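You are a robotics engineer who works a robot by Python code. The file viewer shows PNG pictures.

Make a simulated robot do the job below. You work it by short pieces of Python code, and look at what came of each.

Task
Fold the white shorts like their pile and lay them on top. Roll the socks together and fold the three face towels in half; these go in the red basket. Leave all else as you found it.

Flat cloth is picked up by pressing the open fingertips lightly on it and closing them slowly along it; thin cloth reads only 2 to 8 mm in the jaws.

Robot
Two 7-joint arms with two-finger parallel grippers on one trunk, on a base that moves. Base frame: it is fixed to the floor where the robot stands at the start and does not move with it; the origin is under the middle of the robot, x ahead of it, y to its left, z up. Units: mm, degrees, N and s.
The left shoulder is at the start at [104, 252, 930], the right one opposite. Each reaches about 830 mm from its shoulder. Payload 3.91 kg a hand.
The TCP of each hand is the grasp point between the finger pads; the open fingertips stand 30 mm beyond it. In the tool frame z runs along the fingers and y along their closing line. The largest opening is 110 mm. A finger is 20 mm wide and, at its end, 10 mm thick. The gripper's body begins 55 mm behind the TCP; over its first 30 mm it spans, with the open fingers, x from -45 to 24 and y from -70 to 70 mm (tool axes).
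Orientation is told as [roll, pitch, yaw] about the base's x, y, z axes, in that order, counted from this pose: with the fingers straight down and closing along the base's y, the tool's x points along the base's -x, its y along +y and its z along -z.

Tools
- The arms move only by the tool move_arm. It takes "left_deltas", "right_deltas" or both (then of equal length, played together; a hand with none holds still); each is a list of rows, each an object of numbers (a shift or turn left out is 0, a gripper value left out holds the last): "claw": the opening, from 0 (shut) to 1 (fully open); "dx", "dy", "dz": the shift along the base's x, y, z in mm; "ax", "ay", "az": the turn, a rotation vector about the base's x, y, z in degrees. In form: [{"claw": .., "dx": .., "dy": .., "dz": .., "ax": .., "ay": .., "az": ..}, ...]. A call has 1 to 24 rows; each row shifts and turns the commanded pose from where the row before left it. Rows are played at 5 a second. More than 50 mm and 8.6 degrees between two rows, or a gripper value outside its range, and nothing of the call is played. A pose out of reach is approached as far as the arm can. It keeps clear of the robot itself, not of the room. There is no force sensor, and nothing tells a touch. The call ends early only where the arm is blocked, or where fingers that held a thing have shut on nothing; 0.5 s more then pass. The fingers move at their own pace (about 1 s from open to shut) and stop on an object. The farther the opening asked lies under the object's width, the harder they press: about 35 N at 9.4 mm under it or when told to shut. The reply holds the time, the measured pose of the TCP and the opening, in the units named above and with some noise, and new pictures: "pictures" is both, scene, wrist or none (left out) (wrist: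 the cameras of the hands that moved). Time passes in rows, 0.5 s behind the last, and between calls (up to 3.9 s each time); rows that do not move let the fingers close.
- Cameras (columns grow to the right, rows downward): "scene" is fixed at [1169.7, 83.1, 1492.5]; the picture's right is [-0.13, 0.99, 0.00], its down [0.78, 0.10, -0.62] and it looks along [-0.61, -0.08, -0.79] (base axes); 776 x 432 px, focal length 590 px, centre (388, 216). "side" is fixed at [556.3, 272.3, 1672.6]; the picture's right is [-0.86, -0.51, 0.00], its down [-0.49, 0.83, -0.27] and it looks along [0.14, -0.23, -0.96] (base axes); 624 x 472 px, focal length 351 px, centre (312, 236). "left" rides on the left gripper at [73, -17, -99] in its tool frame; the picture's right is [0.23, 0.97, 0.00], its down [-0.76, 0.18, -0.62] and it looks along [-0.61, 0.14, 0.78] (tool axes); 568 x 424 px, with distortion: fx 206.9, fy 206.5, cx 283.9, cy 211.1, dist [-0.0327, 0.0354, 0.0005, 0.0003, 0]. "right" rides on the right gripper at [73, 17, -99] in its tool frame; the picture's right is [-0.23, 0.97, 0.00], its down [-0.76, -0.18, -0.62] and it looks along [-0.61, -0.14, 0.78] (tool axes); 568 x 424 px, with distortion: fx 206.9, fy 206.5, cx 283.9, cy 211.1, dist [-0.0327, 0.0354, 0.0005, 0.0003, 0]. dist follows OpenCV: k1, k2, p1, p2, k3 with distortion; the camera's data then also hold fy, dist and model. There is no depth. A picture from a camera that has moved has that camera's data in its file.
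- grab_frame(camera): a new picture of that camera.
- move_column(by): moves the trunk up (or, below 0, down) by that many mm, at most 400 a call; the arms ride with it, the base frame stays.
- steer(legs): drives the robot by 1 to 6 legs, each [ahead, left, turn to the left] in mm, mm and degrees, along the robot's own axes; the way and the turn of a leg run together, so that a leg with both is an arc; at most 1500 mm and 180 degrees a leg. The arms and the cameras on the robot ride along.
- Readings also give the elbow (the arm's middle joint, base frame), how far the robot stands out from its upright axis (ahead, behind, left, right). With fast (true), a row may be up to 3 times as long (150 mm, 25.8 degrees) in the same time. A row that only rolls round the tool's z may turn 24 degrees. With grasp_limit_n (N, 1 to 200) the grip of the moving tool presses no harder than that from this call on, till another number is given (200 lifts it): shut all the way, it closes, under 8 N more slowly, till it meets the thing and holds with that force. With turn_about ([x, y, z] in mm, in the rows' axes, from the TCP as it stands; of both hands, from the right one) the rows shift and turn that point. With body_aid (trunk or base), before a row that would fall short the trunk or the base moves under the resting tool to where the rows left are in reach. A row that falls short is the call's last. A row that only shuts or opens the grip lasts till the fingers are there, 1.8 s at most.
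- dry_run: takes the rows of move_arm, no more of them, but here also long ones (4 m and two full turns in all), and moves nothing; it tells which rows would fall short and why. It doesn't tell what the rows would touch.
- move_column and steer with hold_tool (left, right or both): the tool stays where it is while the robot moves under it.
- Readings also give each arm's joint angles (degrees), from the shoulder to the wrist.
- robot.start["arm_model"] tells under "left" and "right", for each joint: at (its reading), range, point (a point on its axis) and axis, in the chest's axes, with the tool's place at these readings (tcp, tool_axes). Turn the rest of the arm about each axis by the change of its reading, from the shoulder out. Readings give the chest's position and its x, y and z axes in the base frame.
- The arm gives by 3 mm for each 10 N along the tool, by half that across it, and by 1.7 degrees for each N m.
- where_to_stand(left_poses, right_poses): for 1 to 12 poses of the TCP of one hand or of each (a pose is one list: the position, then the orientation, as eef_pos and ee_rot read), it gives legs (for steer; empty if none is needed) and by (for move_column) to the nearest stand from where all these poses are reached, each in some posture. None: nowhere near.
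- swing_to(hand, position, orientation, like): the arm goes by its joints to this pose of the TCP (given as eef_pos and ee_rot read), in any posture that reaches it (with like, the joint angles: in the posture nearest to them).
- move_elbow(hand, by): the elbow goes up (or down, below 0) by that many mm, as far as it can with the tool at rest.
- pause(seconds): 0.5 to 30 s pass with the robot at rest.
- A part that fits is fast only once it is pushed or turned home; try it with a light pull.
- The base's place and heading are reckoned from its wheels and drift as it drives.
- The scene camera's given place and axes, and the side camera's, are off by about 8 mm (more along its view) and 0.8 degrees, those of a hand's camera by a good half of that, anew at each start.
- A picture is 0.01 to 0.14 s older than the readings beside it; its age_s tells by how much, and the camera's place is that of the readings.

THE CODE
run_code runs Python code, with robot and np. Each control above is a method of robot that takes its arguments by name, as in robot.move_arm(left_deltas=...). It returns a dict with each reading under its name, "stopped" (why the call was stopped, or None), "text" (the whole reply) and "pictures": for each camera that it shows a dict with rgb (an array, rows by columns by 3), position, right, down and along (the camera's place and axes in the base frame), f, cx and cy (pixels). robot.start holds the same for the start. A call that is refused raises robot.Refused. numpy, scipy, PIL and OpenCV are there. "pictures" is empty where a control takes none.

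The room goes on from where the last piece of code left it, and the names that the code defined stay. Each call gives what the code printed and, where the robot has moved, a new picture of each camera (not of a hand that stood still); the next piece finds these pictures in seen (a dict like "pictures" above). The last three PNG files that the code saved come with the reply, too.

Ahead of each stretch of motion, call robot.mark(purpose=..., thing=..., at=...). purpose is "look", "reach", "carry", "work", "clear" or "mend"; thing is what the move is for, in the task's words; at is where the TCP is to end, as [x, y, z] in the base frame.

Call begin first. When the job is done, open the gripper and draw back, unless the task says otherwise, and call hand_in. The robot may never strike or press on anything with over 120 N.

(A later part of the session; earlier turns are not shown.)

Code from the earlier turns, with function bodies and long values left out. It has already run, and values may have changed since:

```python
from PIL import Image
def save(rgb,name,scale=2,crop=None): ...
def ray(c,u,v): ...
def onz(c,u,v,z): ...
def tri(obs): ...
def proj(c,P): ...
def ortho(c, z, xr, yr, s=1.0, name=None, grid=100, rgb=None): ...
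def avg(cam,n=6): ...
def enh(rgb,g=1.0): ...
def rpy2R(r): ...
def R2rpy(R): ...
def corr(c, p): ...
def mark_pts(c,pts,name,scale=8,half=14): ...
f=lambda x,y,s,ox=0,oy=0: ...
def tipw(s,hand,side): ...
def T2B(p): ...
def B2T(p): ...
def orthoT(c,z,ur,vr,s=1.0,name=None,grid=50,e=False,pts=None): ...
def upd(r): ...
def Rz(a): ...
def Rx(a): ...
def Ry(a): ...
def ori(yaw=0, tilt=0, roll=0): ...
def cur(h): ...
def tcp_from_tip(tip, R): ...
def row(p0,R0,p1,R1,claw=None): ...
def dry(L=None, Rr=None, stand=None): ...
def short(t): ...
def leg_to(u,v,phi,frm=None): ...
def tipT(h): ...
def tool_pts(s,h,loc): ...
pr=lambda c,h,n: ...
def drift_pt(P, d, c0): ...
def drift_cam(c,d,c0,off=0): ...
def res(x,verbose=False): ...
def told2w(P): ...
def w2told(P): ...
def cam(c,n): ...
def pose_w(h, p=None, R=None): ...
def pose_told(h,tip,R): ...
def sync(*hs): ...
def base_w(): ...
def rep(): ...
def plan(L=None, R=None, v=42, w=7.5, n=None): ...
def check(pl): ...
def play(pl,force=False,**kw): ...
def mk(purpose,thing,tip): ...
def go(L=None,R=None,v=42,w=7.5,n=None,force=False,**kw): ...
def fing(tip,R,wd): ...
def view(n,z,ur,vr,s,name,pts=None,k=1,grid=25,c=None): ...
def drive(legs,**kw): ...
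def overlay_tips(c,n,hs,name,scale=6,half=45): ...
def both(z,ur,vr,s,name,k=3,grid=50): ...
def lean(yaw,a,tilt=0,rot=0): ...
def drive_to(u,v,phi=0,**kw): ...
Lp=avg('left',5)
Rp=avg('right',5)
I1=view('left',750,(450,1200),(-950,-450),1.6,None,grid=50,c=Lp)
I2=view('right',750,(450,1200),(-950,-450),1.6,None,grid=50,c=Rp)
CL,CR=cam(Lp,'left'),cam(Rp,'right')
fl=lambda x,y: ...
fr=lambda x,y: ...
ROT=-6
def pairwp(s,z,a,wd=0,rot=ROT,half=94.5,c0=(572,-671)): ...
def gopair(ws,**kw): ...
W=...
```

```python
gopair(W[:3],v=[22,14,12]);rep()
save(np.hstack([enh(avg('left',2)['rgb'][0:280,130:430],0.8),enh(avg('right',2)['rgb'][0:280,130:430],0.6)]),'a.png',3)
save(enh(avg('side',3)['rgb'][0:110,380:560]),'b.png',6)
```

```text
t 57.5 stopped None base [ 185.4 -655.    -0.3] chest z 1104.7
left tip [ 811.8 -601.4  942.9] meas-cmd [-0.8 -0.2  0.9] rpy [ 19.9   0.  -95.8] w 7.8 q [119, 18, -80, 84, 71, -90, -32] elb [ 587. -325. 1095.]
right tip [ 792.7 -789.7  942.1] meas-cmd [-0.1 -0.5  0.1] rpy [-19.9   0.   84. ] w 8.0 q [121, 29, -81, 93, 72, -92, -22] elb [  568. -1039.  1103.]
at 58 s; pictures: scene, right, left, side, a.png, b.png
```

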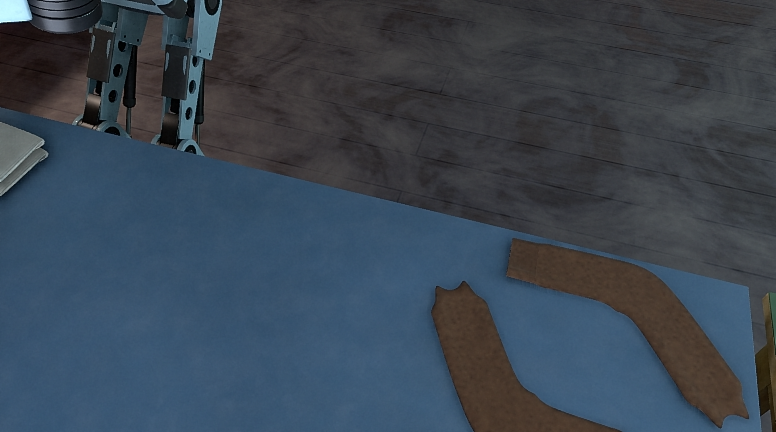

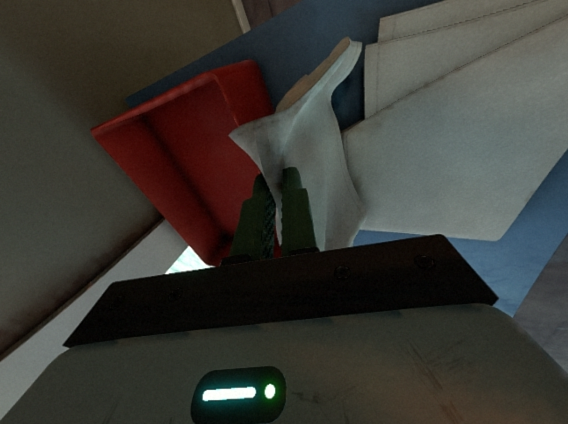

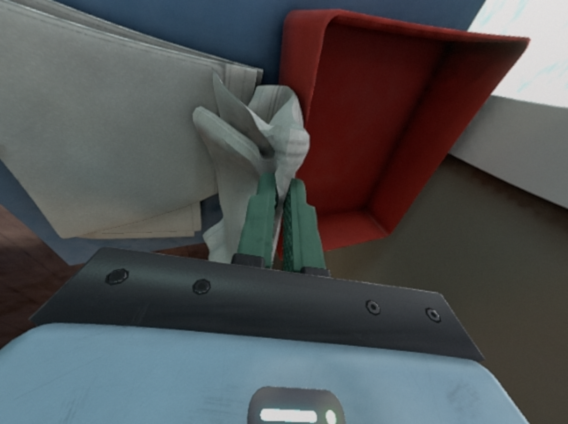

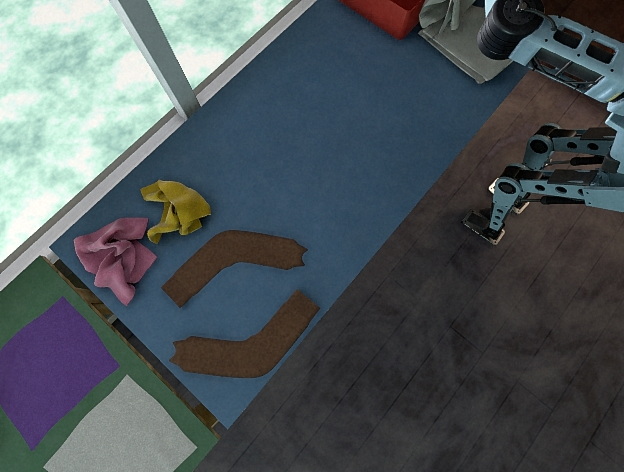

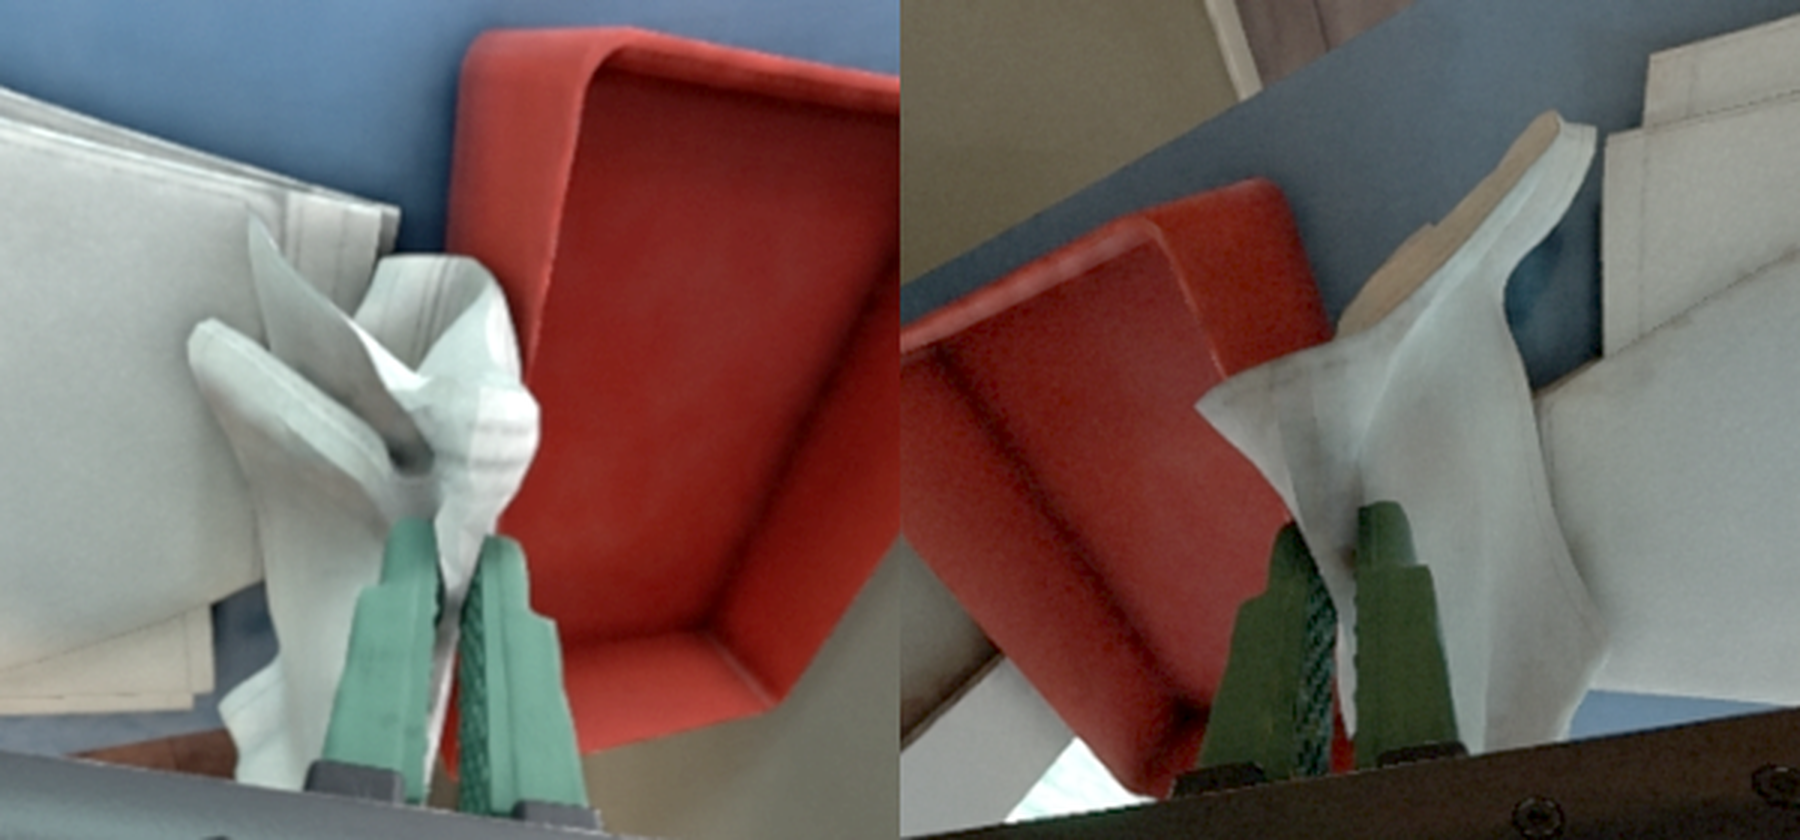

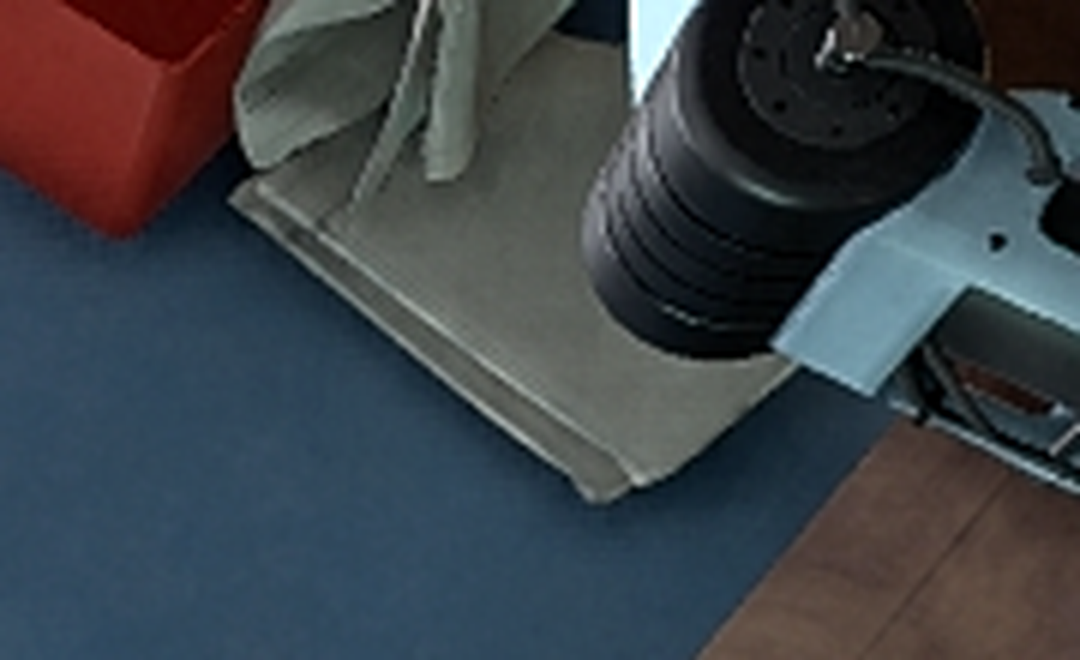

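```python
Lq=cam(avg('left',3),'left');sq=cam(avg('side',3),'side');Rq=cam(avg('right',3),'right')
for nm,a,b in[('waist edge',(255,168),(383,258)),('belly',(236,95),(497,285)),('hem1',(352,207),(249,205)),('hem2',(445,182),(200,322)),('pile far-left',(262,183),(377,207))]:
    p,e=tri([(sq,*f(*a,6,380,0)),(Lq,*f(*b,3,130,0))]);print(nm,B2T(p).round(),np.round(e,1))
p,e=tri([(Lq,*f(222,700,3,130,0)),(Rq,*f(1595-900,128,3,130,0))]);print('hem outer',B2T(p).round(),e)
```

```text
waist edge [ 846. -576.  738.] [1.2 1.2]
belly [ 879. -576.  773.] [8.2 8.2]
hem1 [ 785. -558.  768.] [1.6 1.6]
hem2 [ 760. -599.  770.] [4.6 4.6]
pile far-left [ 835. -556.  753.] [2.2 2.2]
hem outer [ 746. -841.  746.] [0.36670643003507747, 0.36670643003519915]
at 58 s; pictures: none, as the robot has not moved
```

```python
W2=[pairwp(226,924,21),pairwp(172,921,26),pairwp(100,903,34),pairwp(38,848,42),pairwp(3,790,47)]
gopair(W2,v=[10,16,18,18,16]);rep()
save(np.hstack([enh(avg('left',2)['rgb'][0:280,130:530],0.8),enh(avg('right',2)['rgb'][0:280,30:430],0.6)]),'a.png',2.3)
save(enh(avg('side',3)['rgb'][0:110,380:560]),'b.png',6)
```

```text
t 62.7 stopped None base [ 185.4 -655.    -0.3] chest z 1105.1
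left tip [ 584.5 -577.7  790.6] meas-cmd [-0.3 -0.3  0.6] rpy [ 47.    0.  -96.1] w 7.4 q [98, 28, -109, 140, 10, -103, 16] elb [ 542. -272.  970.]
right tip [ 564.8 -766.   790.7] meas-cmd [-0.3 -0.7  0.7] rpy [-46.8  -0.2  84. ] w 7.6 q [101, 25, -113, 142, 16, -114, 31] elb [  554. -1021.   982.]
at 63 s; pictures: scene, right, left, side, a.png, b.png
```

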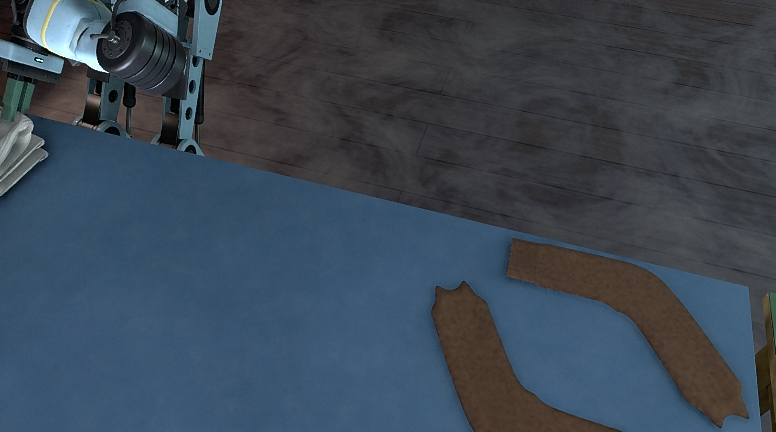

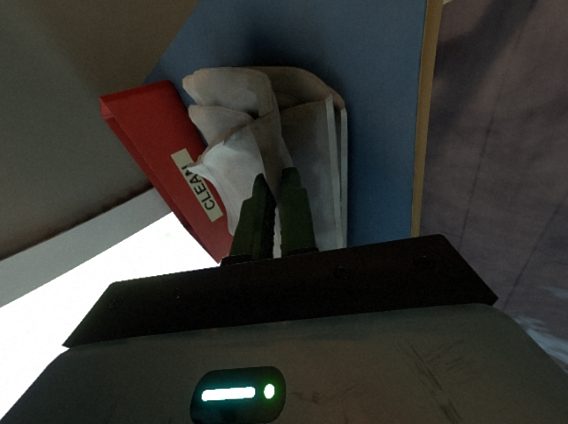

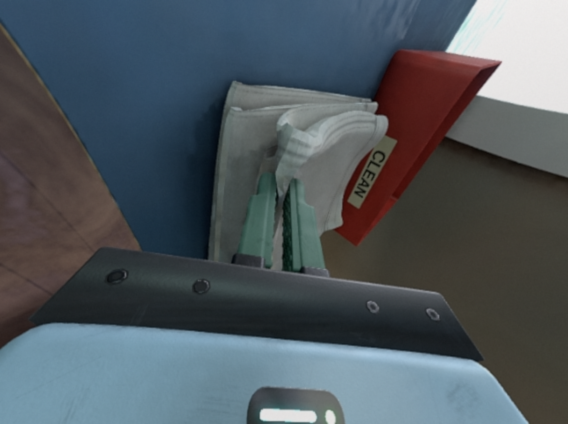

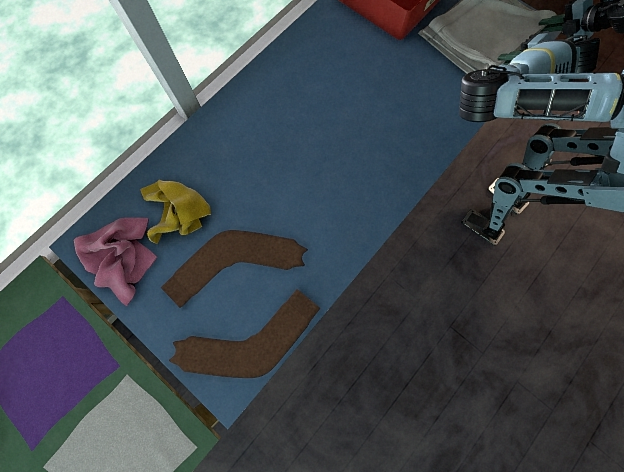

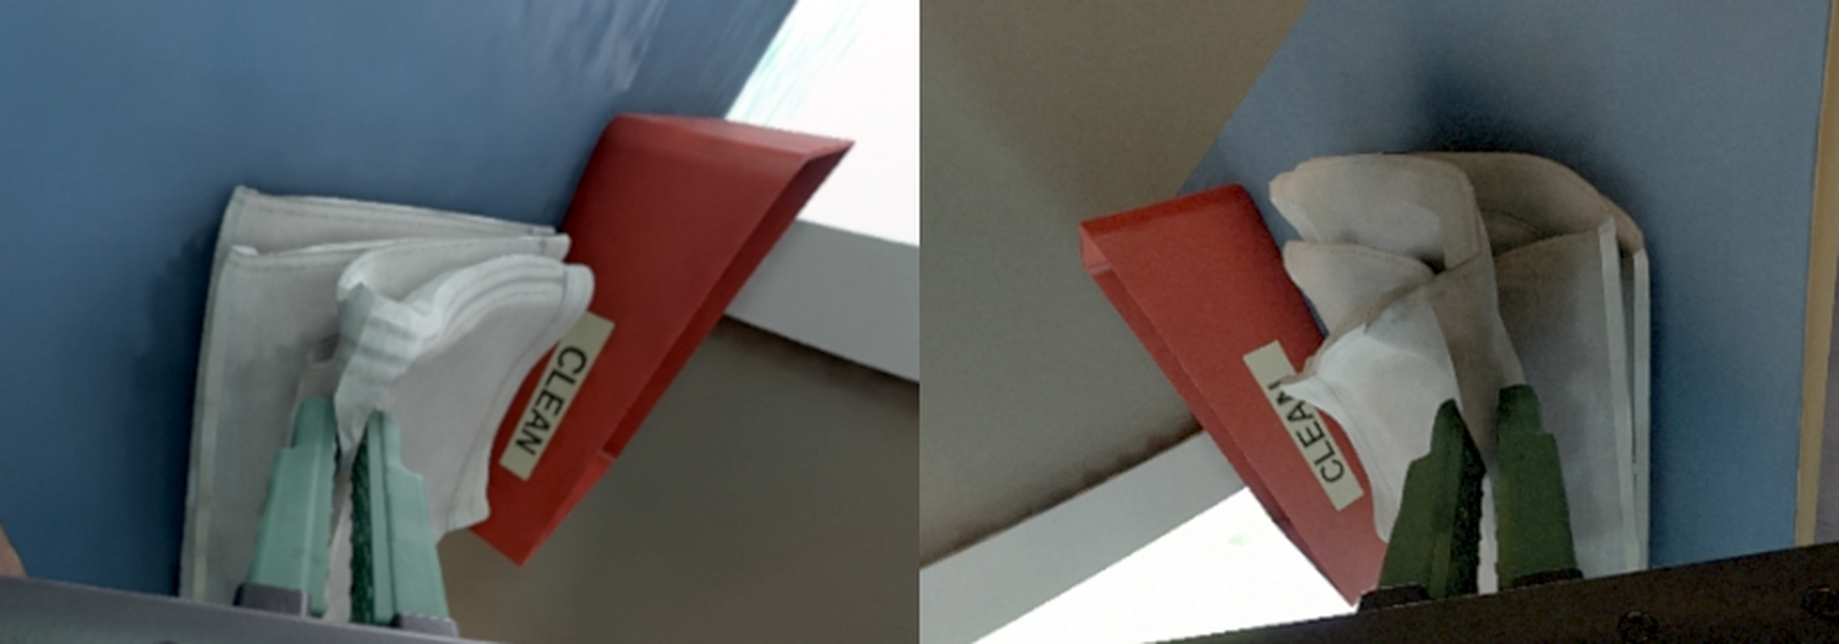

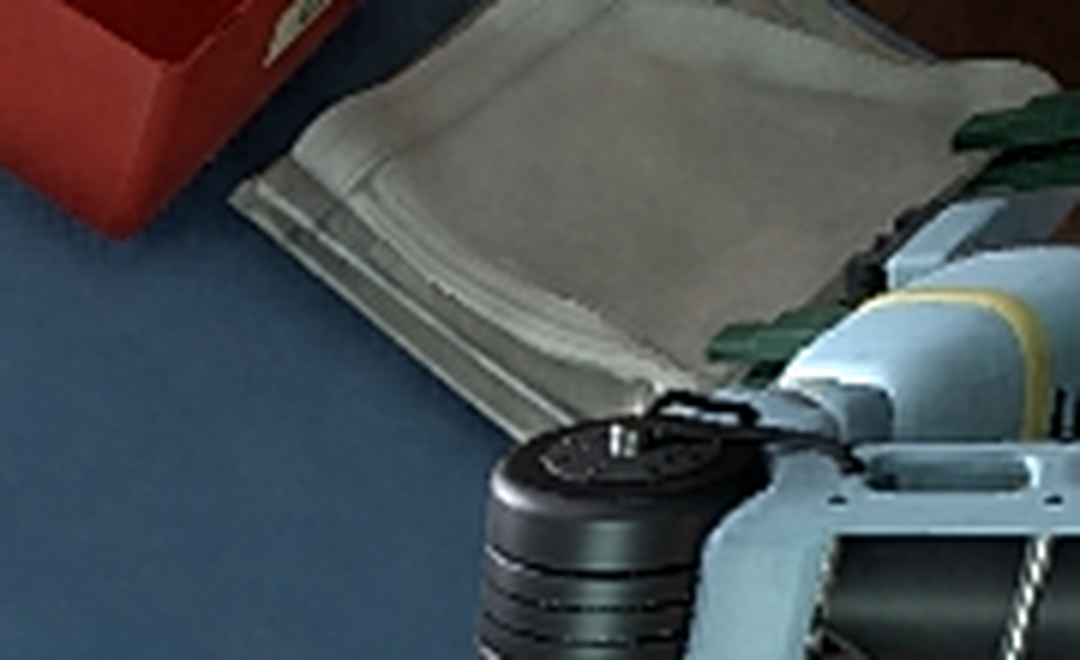

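```python
W3=[pairwp(0,770,48),pairwp(0,770,48,28)]
W4=[pairwp(-22,782,40,34),pairwp(-42,815,28,40),pairwp(-40,880,15,45)]
print(check(plan(L=[w[0] for w in W3+W4],R=[w[1] for w in W3+W4],v=15)))
if gopair(W3,v=8,n=[0,3]):
    rep();mk('clear','white shorts',(532,-667,880))
    gopair(W4,v=[10,18,28]);rep()
    I1=view('left',765,(450,950),(-950,-450),1.8,None,grid=50,k=3);I2=view('right',765,(450,950),(-950,-450),1.8,None,grid=50,k=3)
    Image.fromarray(np.hstack([np.array(I1),np.array(I2)])).save('a.png')
    save(enh(avg('side',3)['rgb'][0:110,380:560]),'b.png',6)
```

```text
(13, 'right hand would fall short: row 6, 7, 8, 9, 10, 12 (row 6: joint 4 at its end (1 is at the shoulder); short by 13.0 mm and 4.0 degrees; another posture of the arm reaches the last pose; with body_aid the robot looks for a place from which the rows are in reach)')
t 64.1 stopped None base [ 185.4 -655.    -0.3] chest z 1105.8
left tip [ 581.3 -576.3  770.4] meas-cmd [-0.5  0.7  0.4] rpy [ 48.1   0.2 -96.1] w 27.6 q [96, 27, -112, 138, 5, -102, 17] elb [ 537. -272.  959.]
right tip [ 561.3 -765.7  770.2] meas-cmd [-0.8 -0.7  0.2] rpy [-48.1  -0.1  84.1] w 28.4 q [100, 24, -117, 140, 12, -113, 32] elb [  552. -1015.   972.]
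NOT PLAYED 9 right hand would fall short: row 4, 5, 6, 7, 8, 9 (row 4: joint 4 at its end (1 is at the shoulder); short by 12.0 mm and 4.0 degrees; another posture of the arm reaches the last pose; with body_aid the robot looks for a place from which the rows are in reach)
t 64.1 stopped None base [ 185.4 -655.    -0.3] chest z 1105.8
left tip [ 581.3 -576.3  770.4] meas-cmd [-0.5  0.7  0.4] rpy [ 48.1   0.2 -96.1] w 27.6 q [96, 27, -112, 138, 5, -102, 17] elb [ 537. -272.  959.]
right tip [ 561.3 -765.7  770.2] meas-cmd [-0.8 -0.7  0.2] rpy [-48.1  -0.1  84.1] w 28.4 q [100, 24, -117, 140, 12, -113, 32] elb [  552. -1015.   972.]
at 64 s; pictures: scene, right, left, side, a.png, b.png
```

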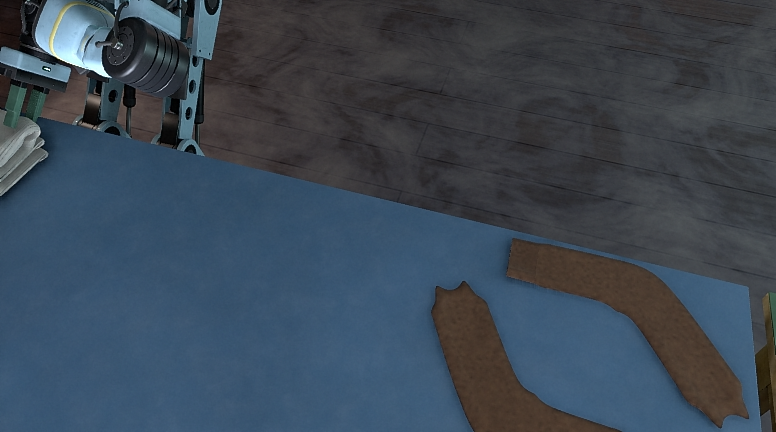

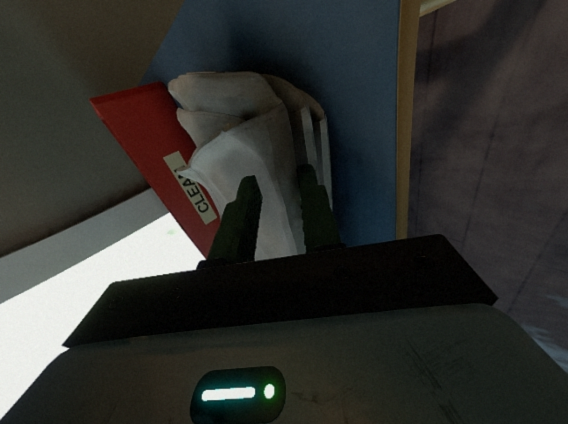

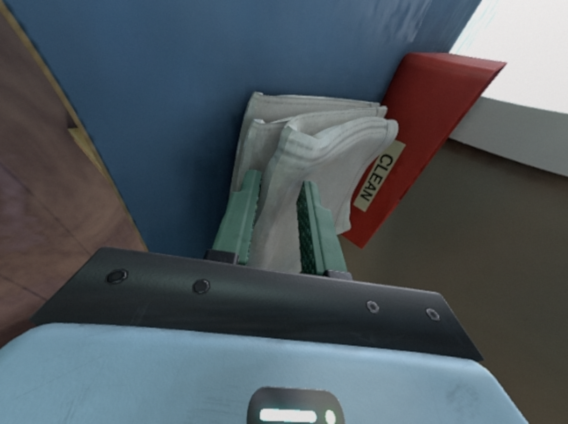

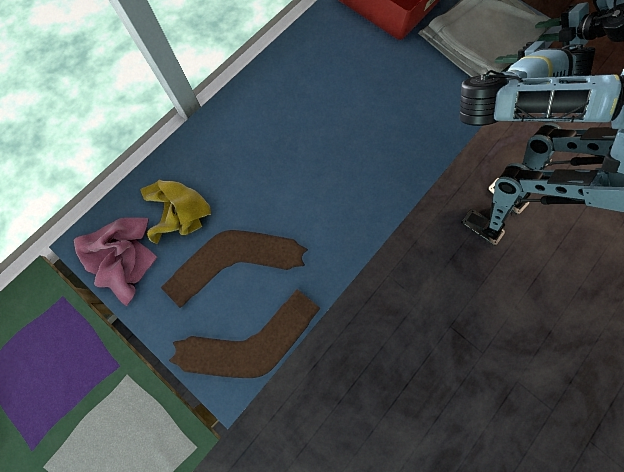

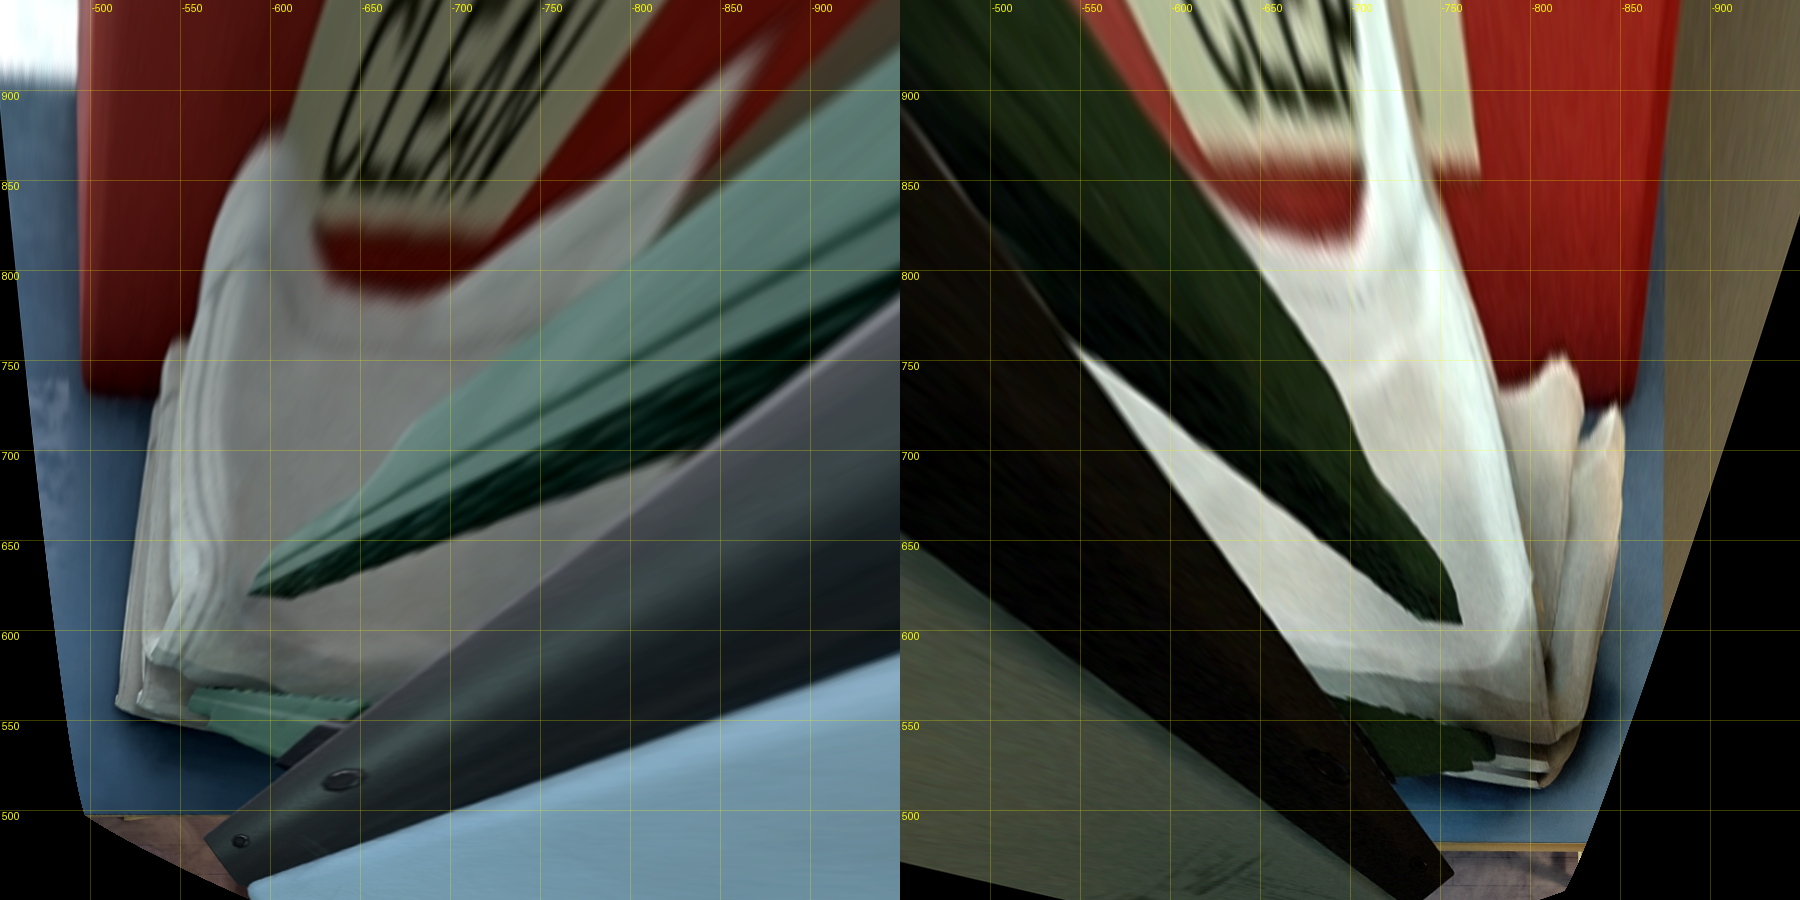

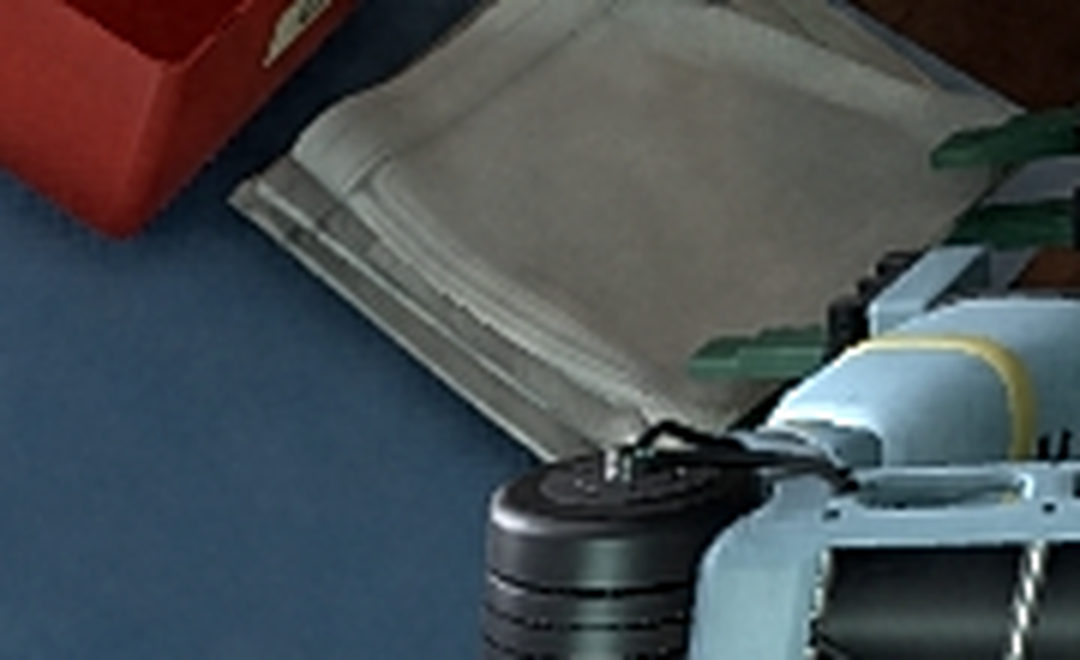

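```python
cands=[[pairwp(-20,778,36,34),pairwp(-32,812,20,40),pairwp(10,900,0,45)],[pairwp(-18,776,32,34),pairwp(-25,810,14,40),pairwp(20,900,0,45)],[pairwp(-15,778,30,34),pairwp(-15,812,12,40),pairwp(40,900,0,45)]]
for W4 in cands:
    pl=plan(L=[w[0] for w in W4],R=[w[1] for w in W4],v=[10,18,30]);N,t=check(pl);print(N,t[:200])
    if 'every row' in t:
        mk('clear','white shorts',(590,-672,900));play(pl);break
rep()
I1=view('left',765,(450,950),(-950,-450),1.8,None,grid=50,k=3);I2=view('right',765,(450,950),(-950,-450),1.8,None,grid=50,k=3)
Image.fromarray(np.hstack([np.array(I1),np.array(I2)])).save('a.png')
save(enh(avg('side',3)['rgb'][0:110,380:560]),'b.png',6)
```

```text
9 every row is in reach
t 67.4 stopped None base [ 185.4 -655.    -0.3] chest z 1104.4
left tip [ 591.1 -578.   900.1] meas-cmd [-0.7  0.   0.1] rpy [ -0.1  -0.2 -96.1] w 44.6 q [114, 28, -79, 119, 89, -99, -5] elb [ 567. -269. 1067.]
right tip [ 570.6 -766.6  900.6] meas-cmd [-1.5 -0.5  0.6] rpy [-0.1  0.  84. ] w 45.4 q [115, 34, -79, 126, 91, -99, 7] elb [  553. -1069.  1074.]
at 67 s; pictures: scene, right, left, side, a.png, b.png
```

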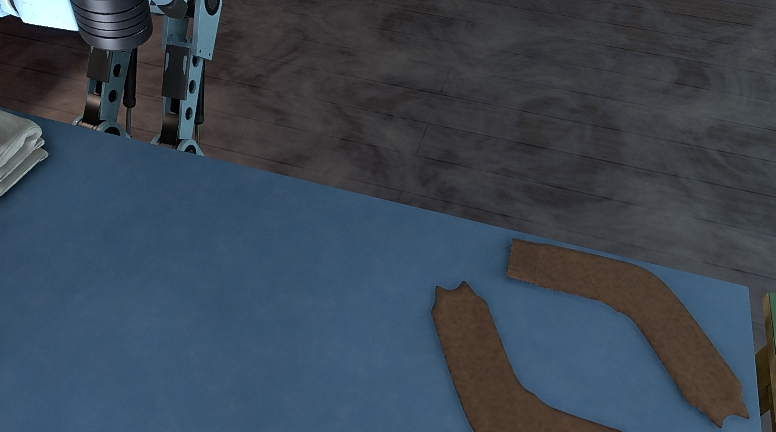

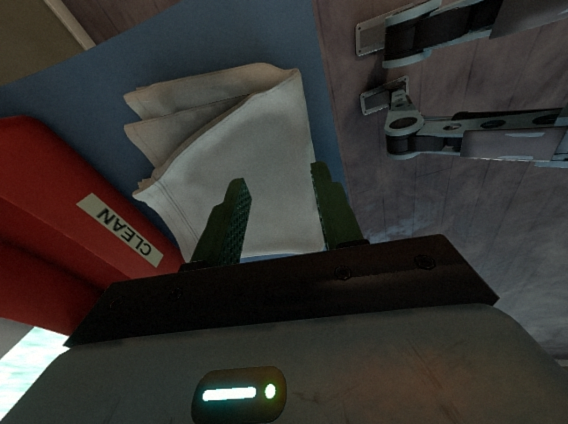

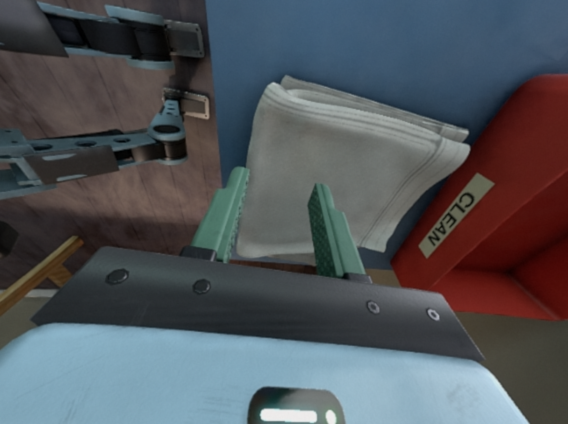

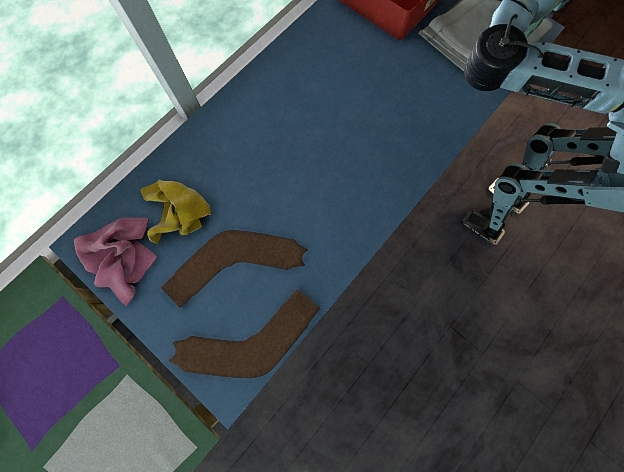

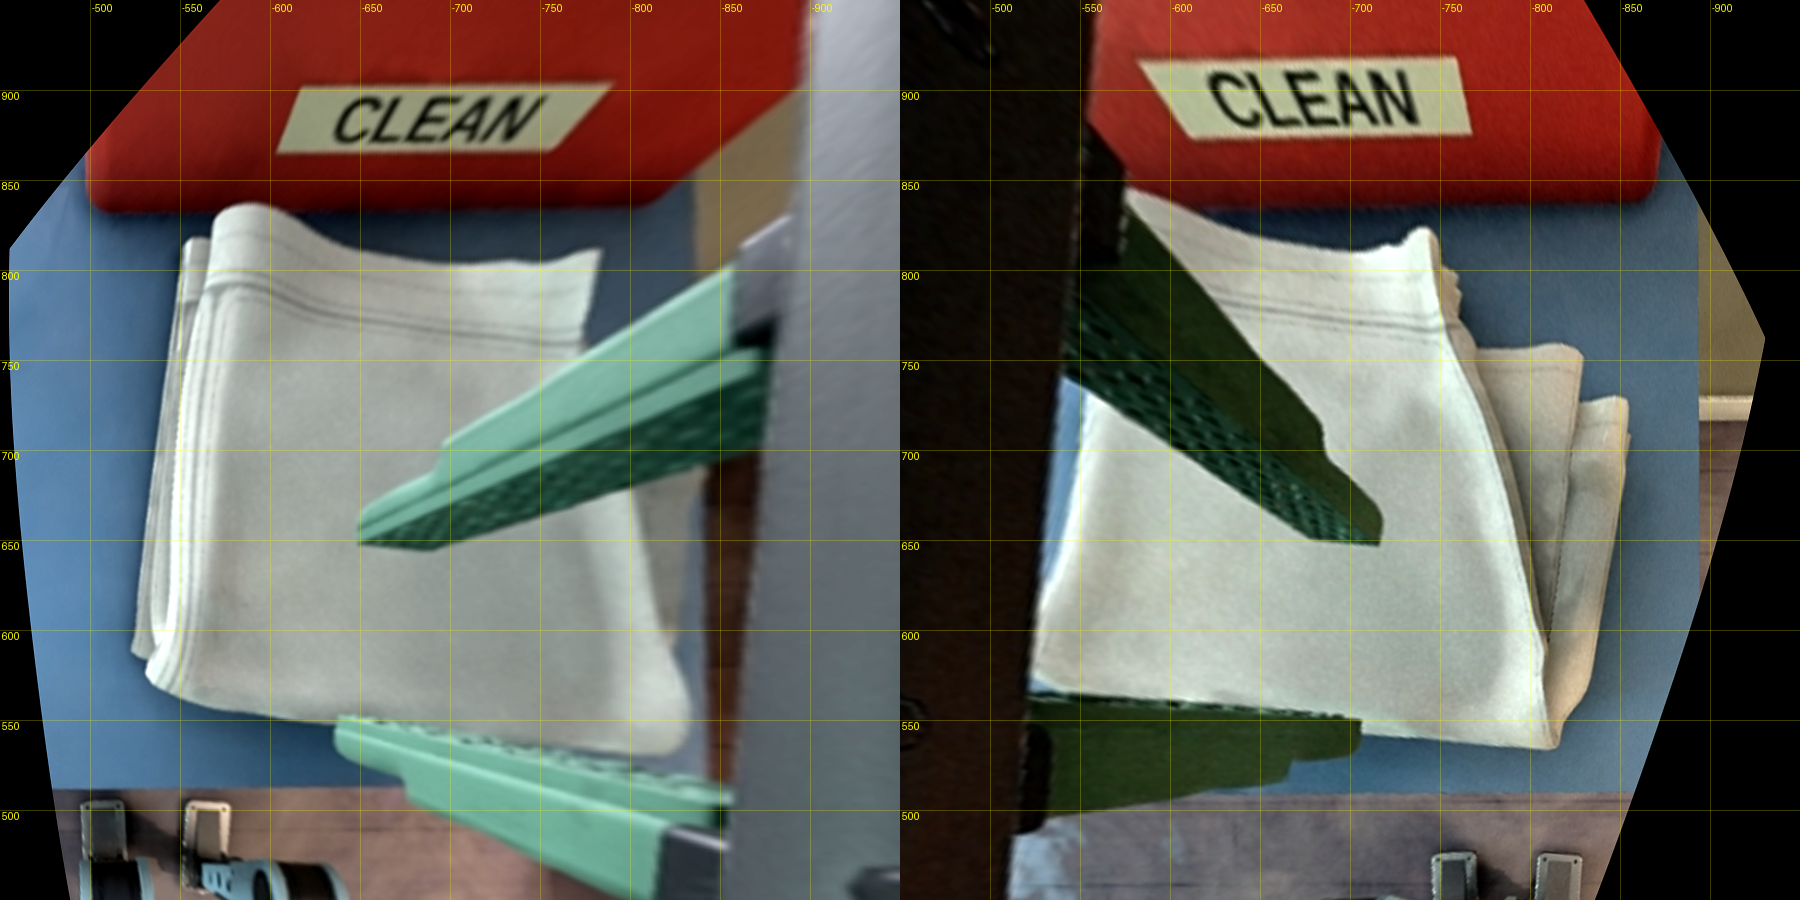

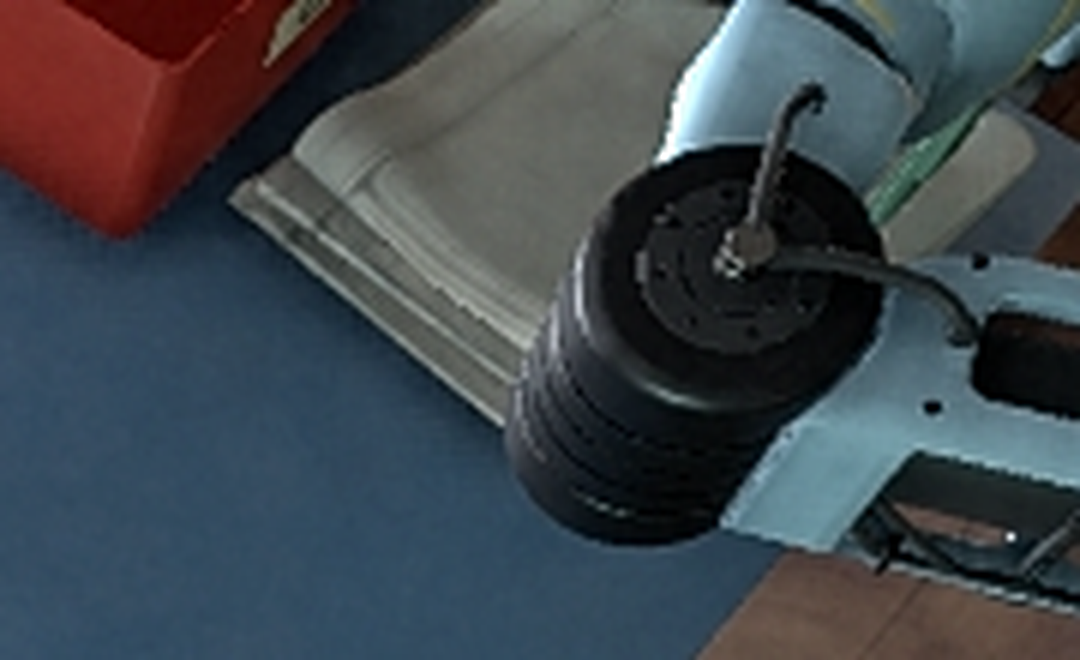

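```python
sd3=avg('side',6);sc3=avg('scene',6)
view('side',723,(470,1220),(100,1150),1.7,'a.png',grid=50,c=sd3)
view('scene',723,(470,950),(150,750),2.4,'b.png',grid=50,c=sc3)
```

```text
at 67 s; pictures: a.png, b.png
```

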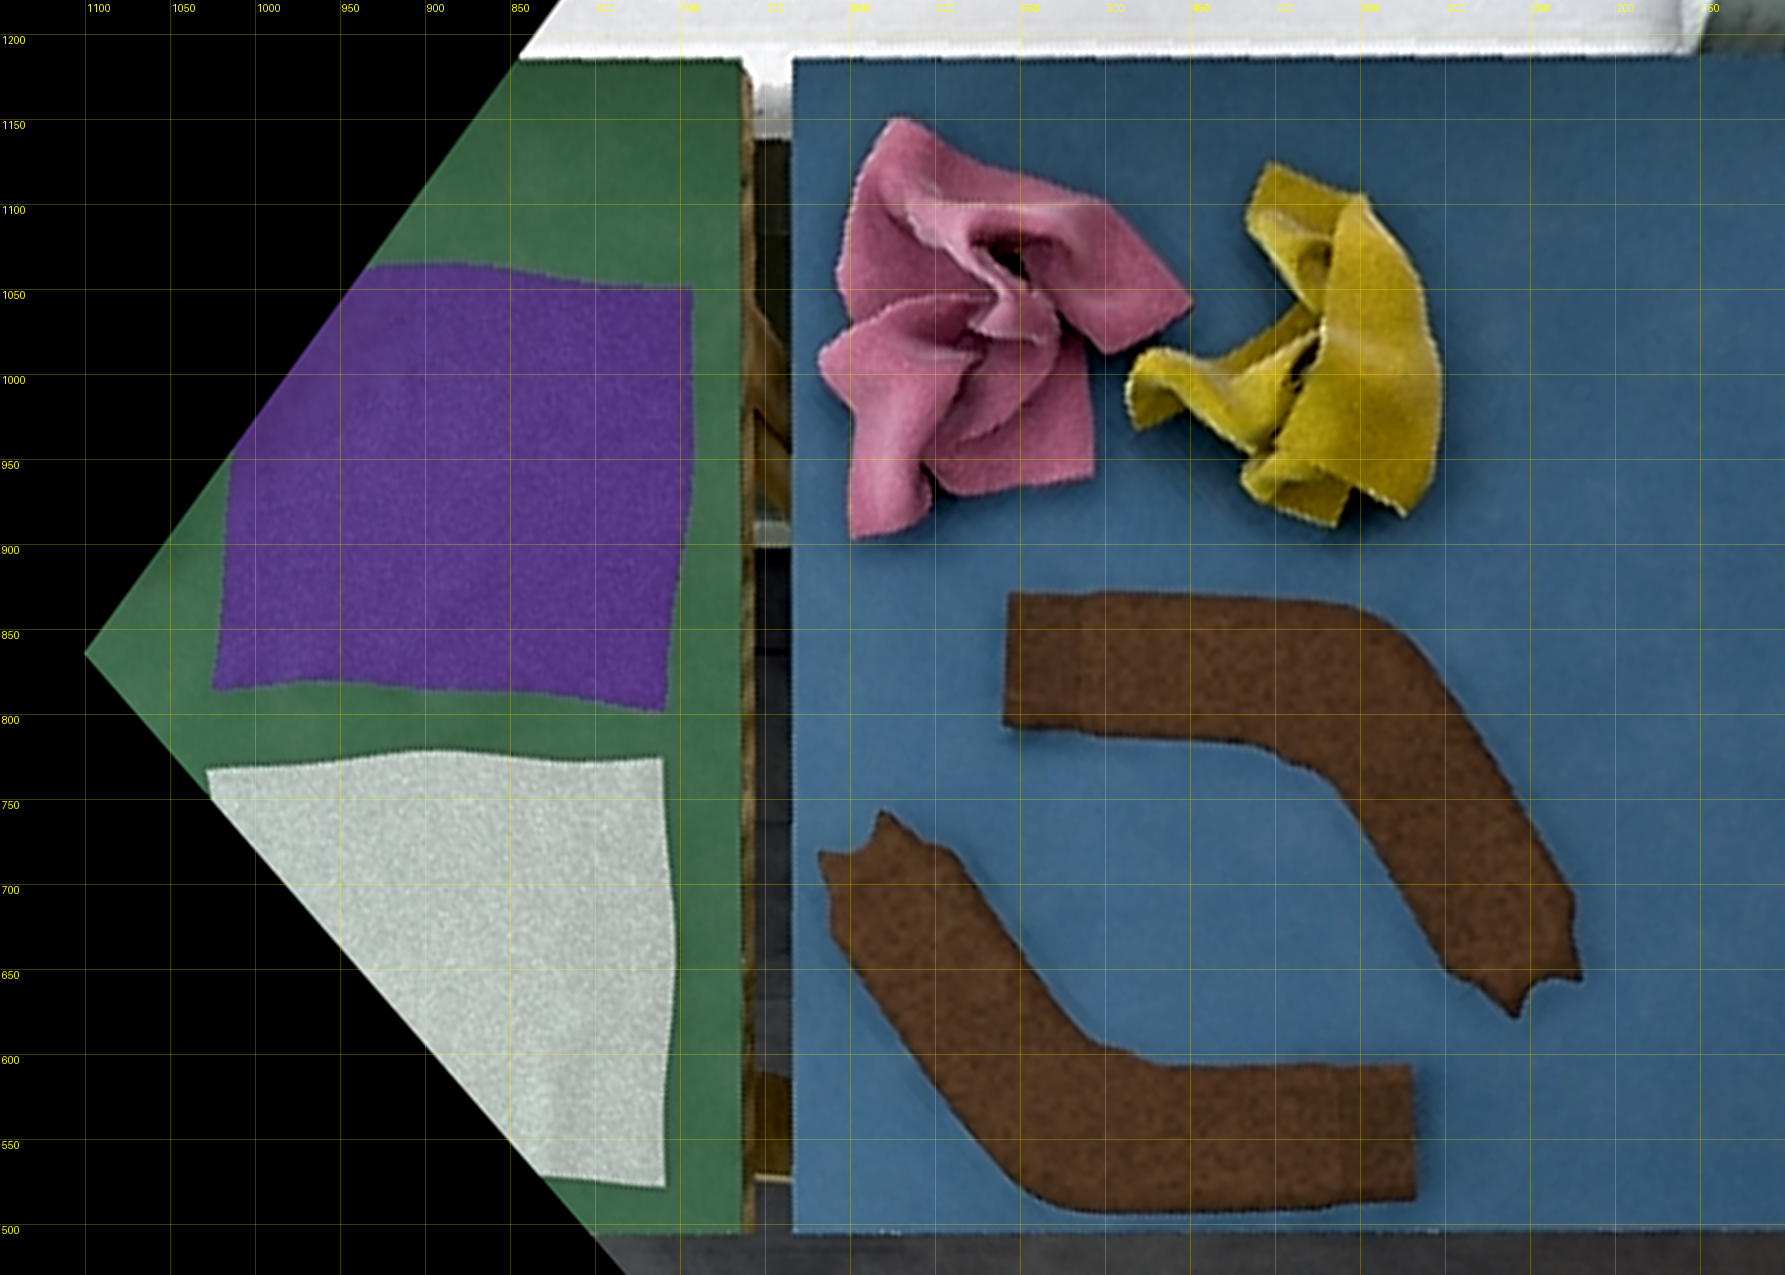

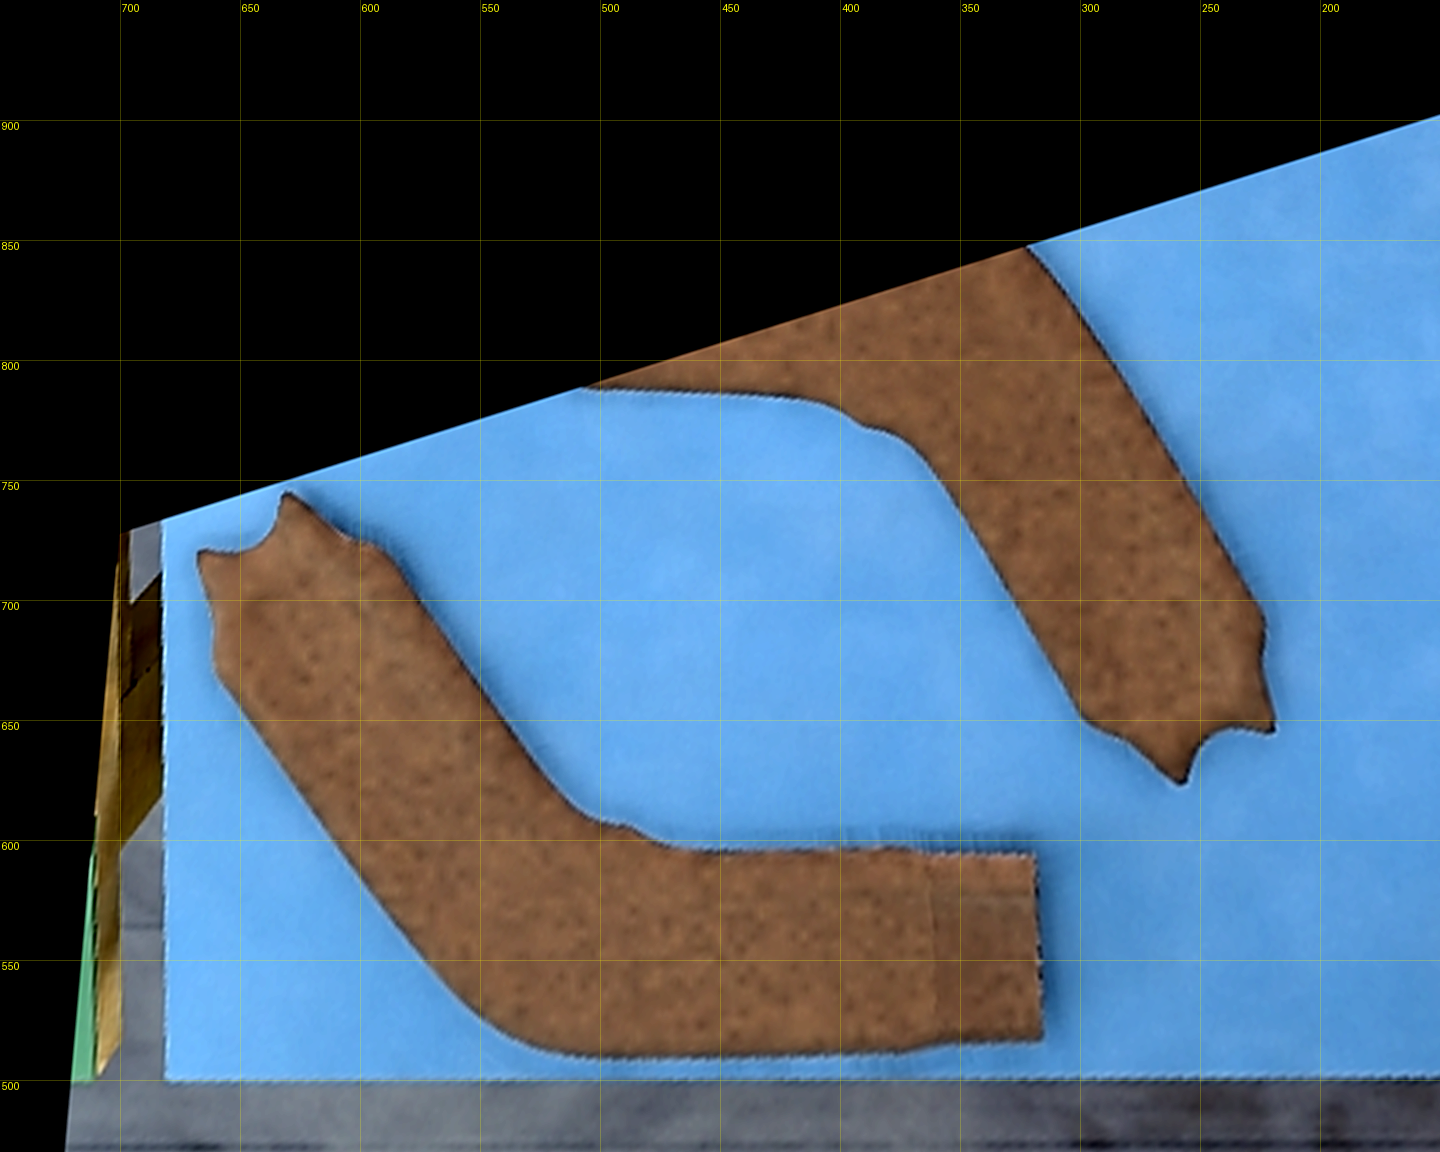

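```python
def oh(head,a=0,flip=False,tilt=0):
    # closing line along the heading; a>0: fingers point along the heading (wrist behind). flip: camera on the left of the heading
    return Rz(head)@Ry(-a)@ori(-90 if flip else 90,tilt)
# pick: heading toe->heel of A is 216.6 => yaw 306.6=-53.4
for st_ in[(230,510,0),(230,560,0),(260,510,0)]:
    Rr=[((680,450,850),ori(20)),((705,629,760),oh(216.6)),((705,629,722),oh(216.6)),((640,520,930),oh(216.6)),((700,480,1120),ori(30)),((926,513,1095),oh(38,25)),((800,390,950),oh(35,35)),((660,256,735),oh(32,45))]
    L=[((650,840,880),ori(-90))]*len(Rr)
    print(st_,dry(L,Rr,st_)[:500])
    Rr=[((660,256,730),oh(32,40)),((720,295,760),oh(32,-45)),((800,345,730),oh(45,40)),((825,420,760),oh(80,-45)),((830,470,730),oh(87,40)),((833,570,760),oh(87,-45))]
    L=[((650,840,880),ori(-90))]*len(Rr)
    print('  flips',dry(L,Rr,st_)[:500])
```

```text
(230, 510, 0) every row is in reach
  flips right hand would fall short: row 4, 5, 6 (row 4: the arm would meet the robot's body; short by 10.0 mm and 8.0 degrees; no clear posture reaches the last pose from here; it does with the base 0.0 mm ahead and 200.0 to the left and the trunk moved by -150.0; with body_aid the robot looks for a place from which the rows are in reach)
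(230, 560, 0) every row is in reach
  flips right hand would fall short: row 6 (row 6: the arm would meet the robot's body; short by 41.0 mm and 24.0 degrees; no clear posture reaches the last pose from here; it does with the base 71.0 mm ahead and 71.0 to the left and the trunk moved by -150.0; with body_aid the robot looks for a place from which the rows are in reach)
(260, 510, 0) every row is in reach
  flips right hand would fall short: row 6 (row 6: the arm would meet the robot's body; short by 45.0 mm and 27.0 degrees; no clear posture reaches the last pose from here; it does with the base 0.0 mm ahead and 200.0 to the left and the trunk moved by -150.0; with body_aid the robot looks for a place from which the rows are in reach)
at 67 s; pictures: scene, side
```

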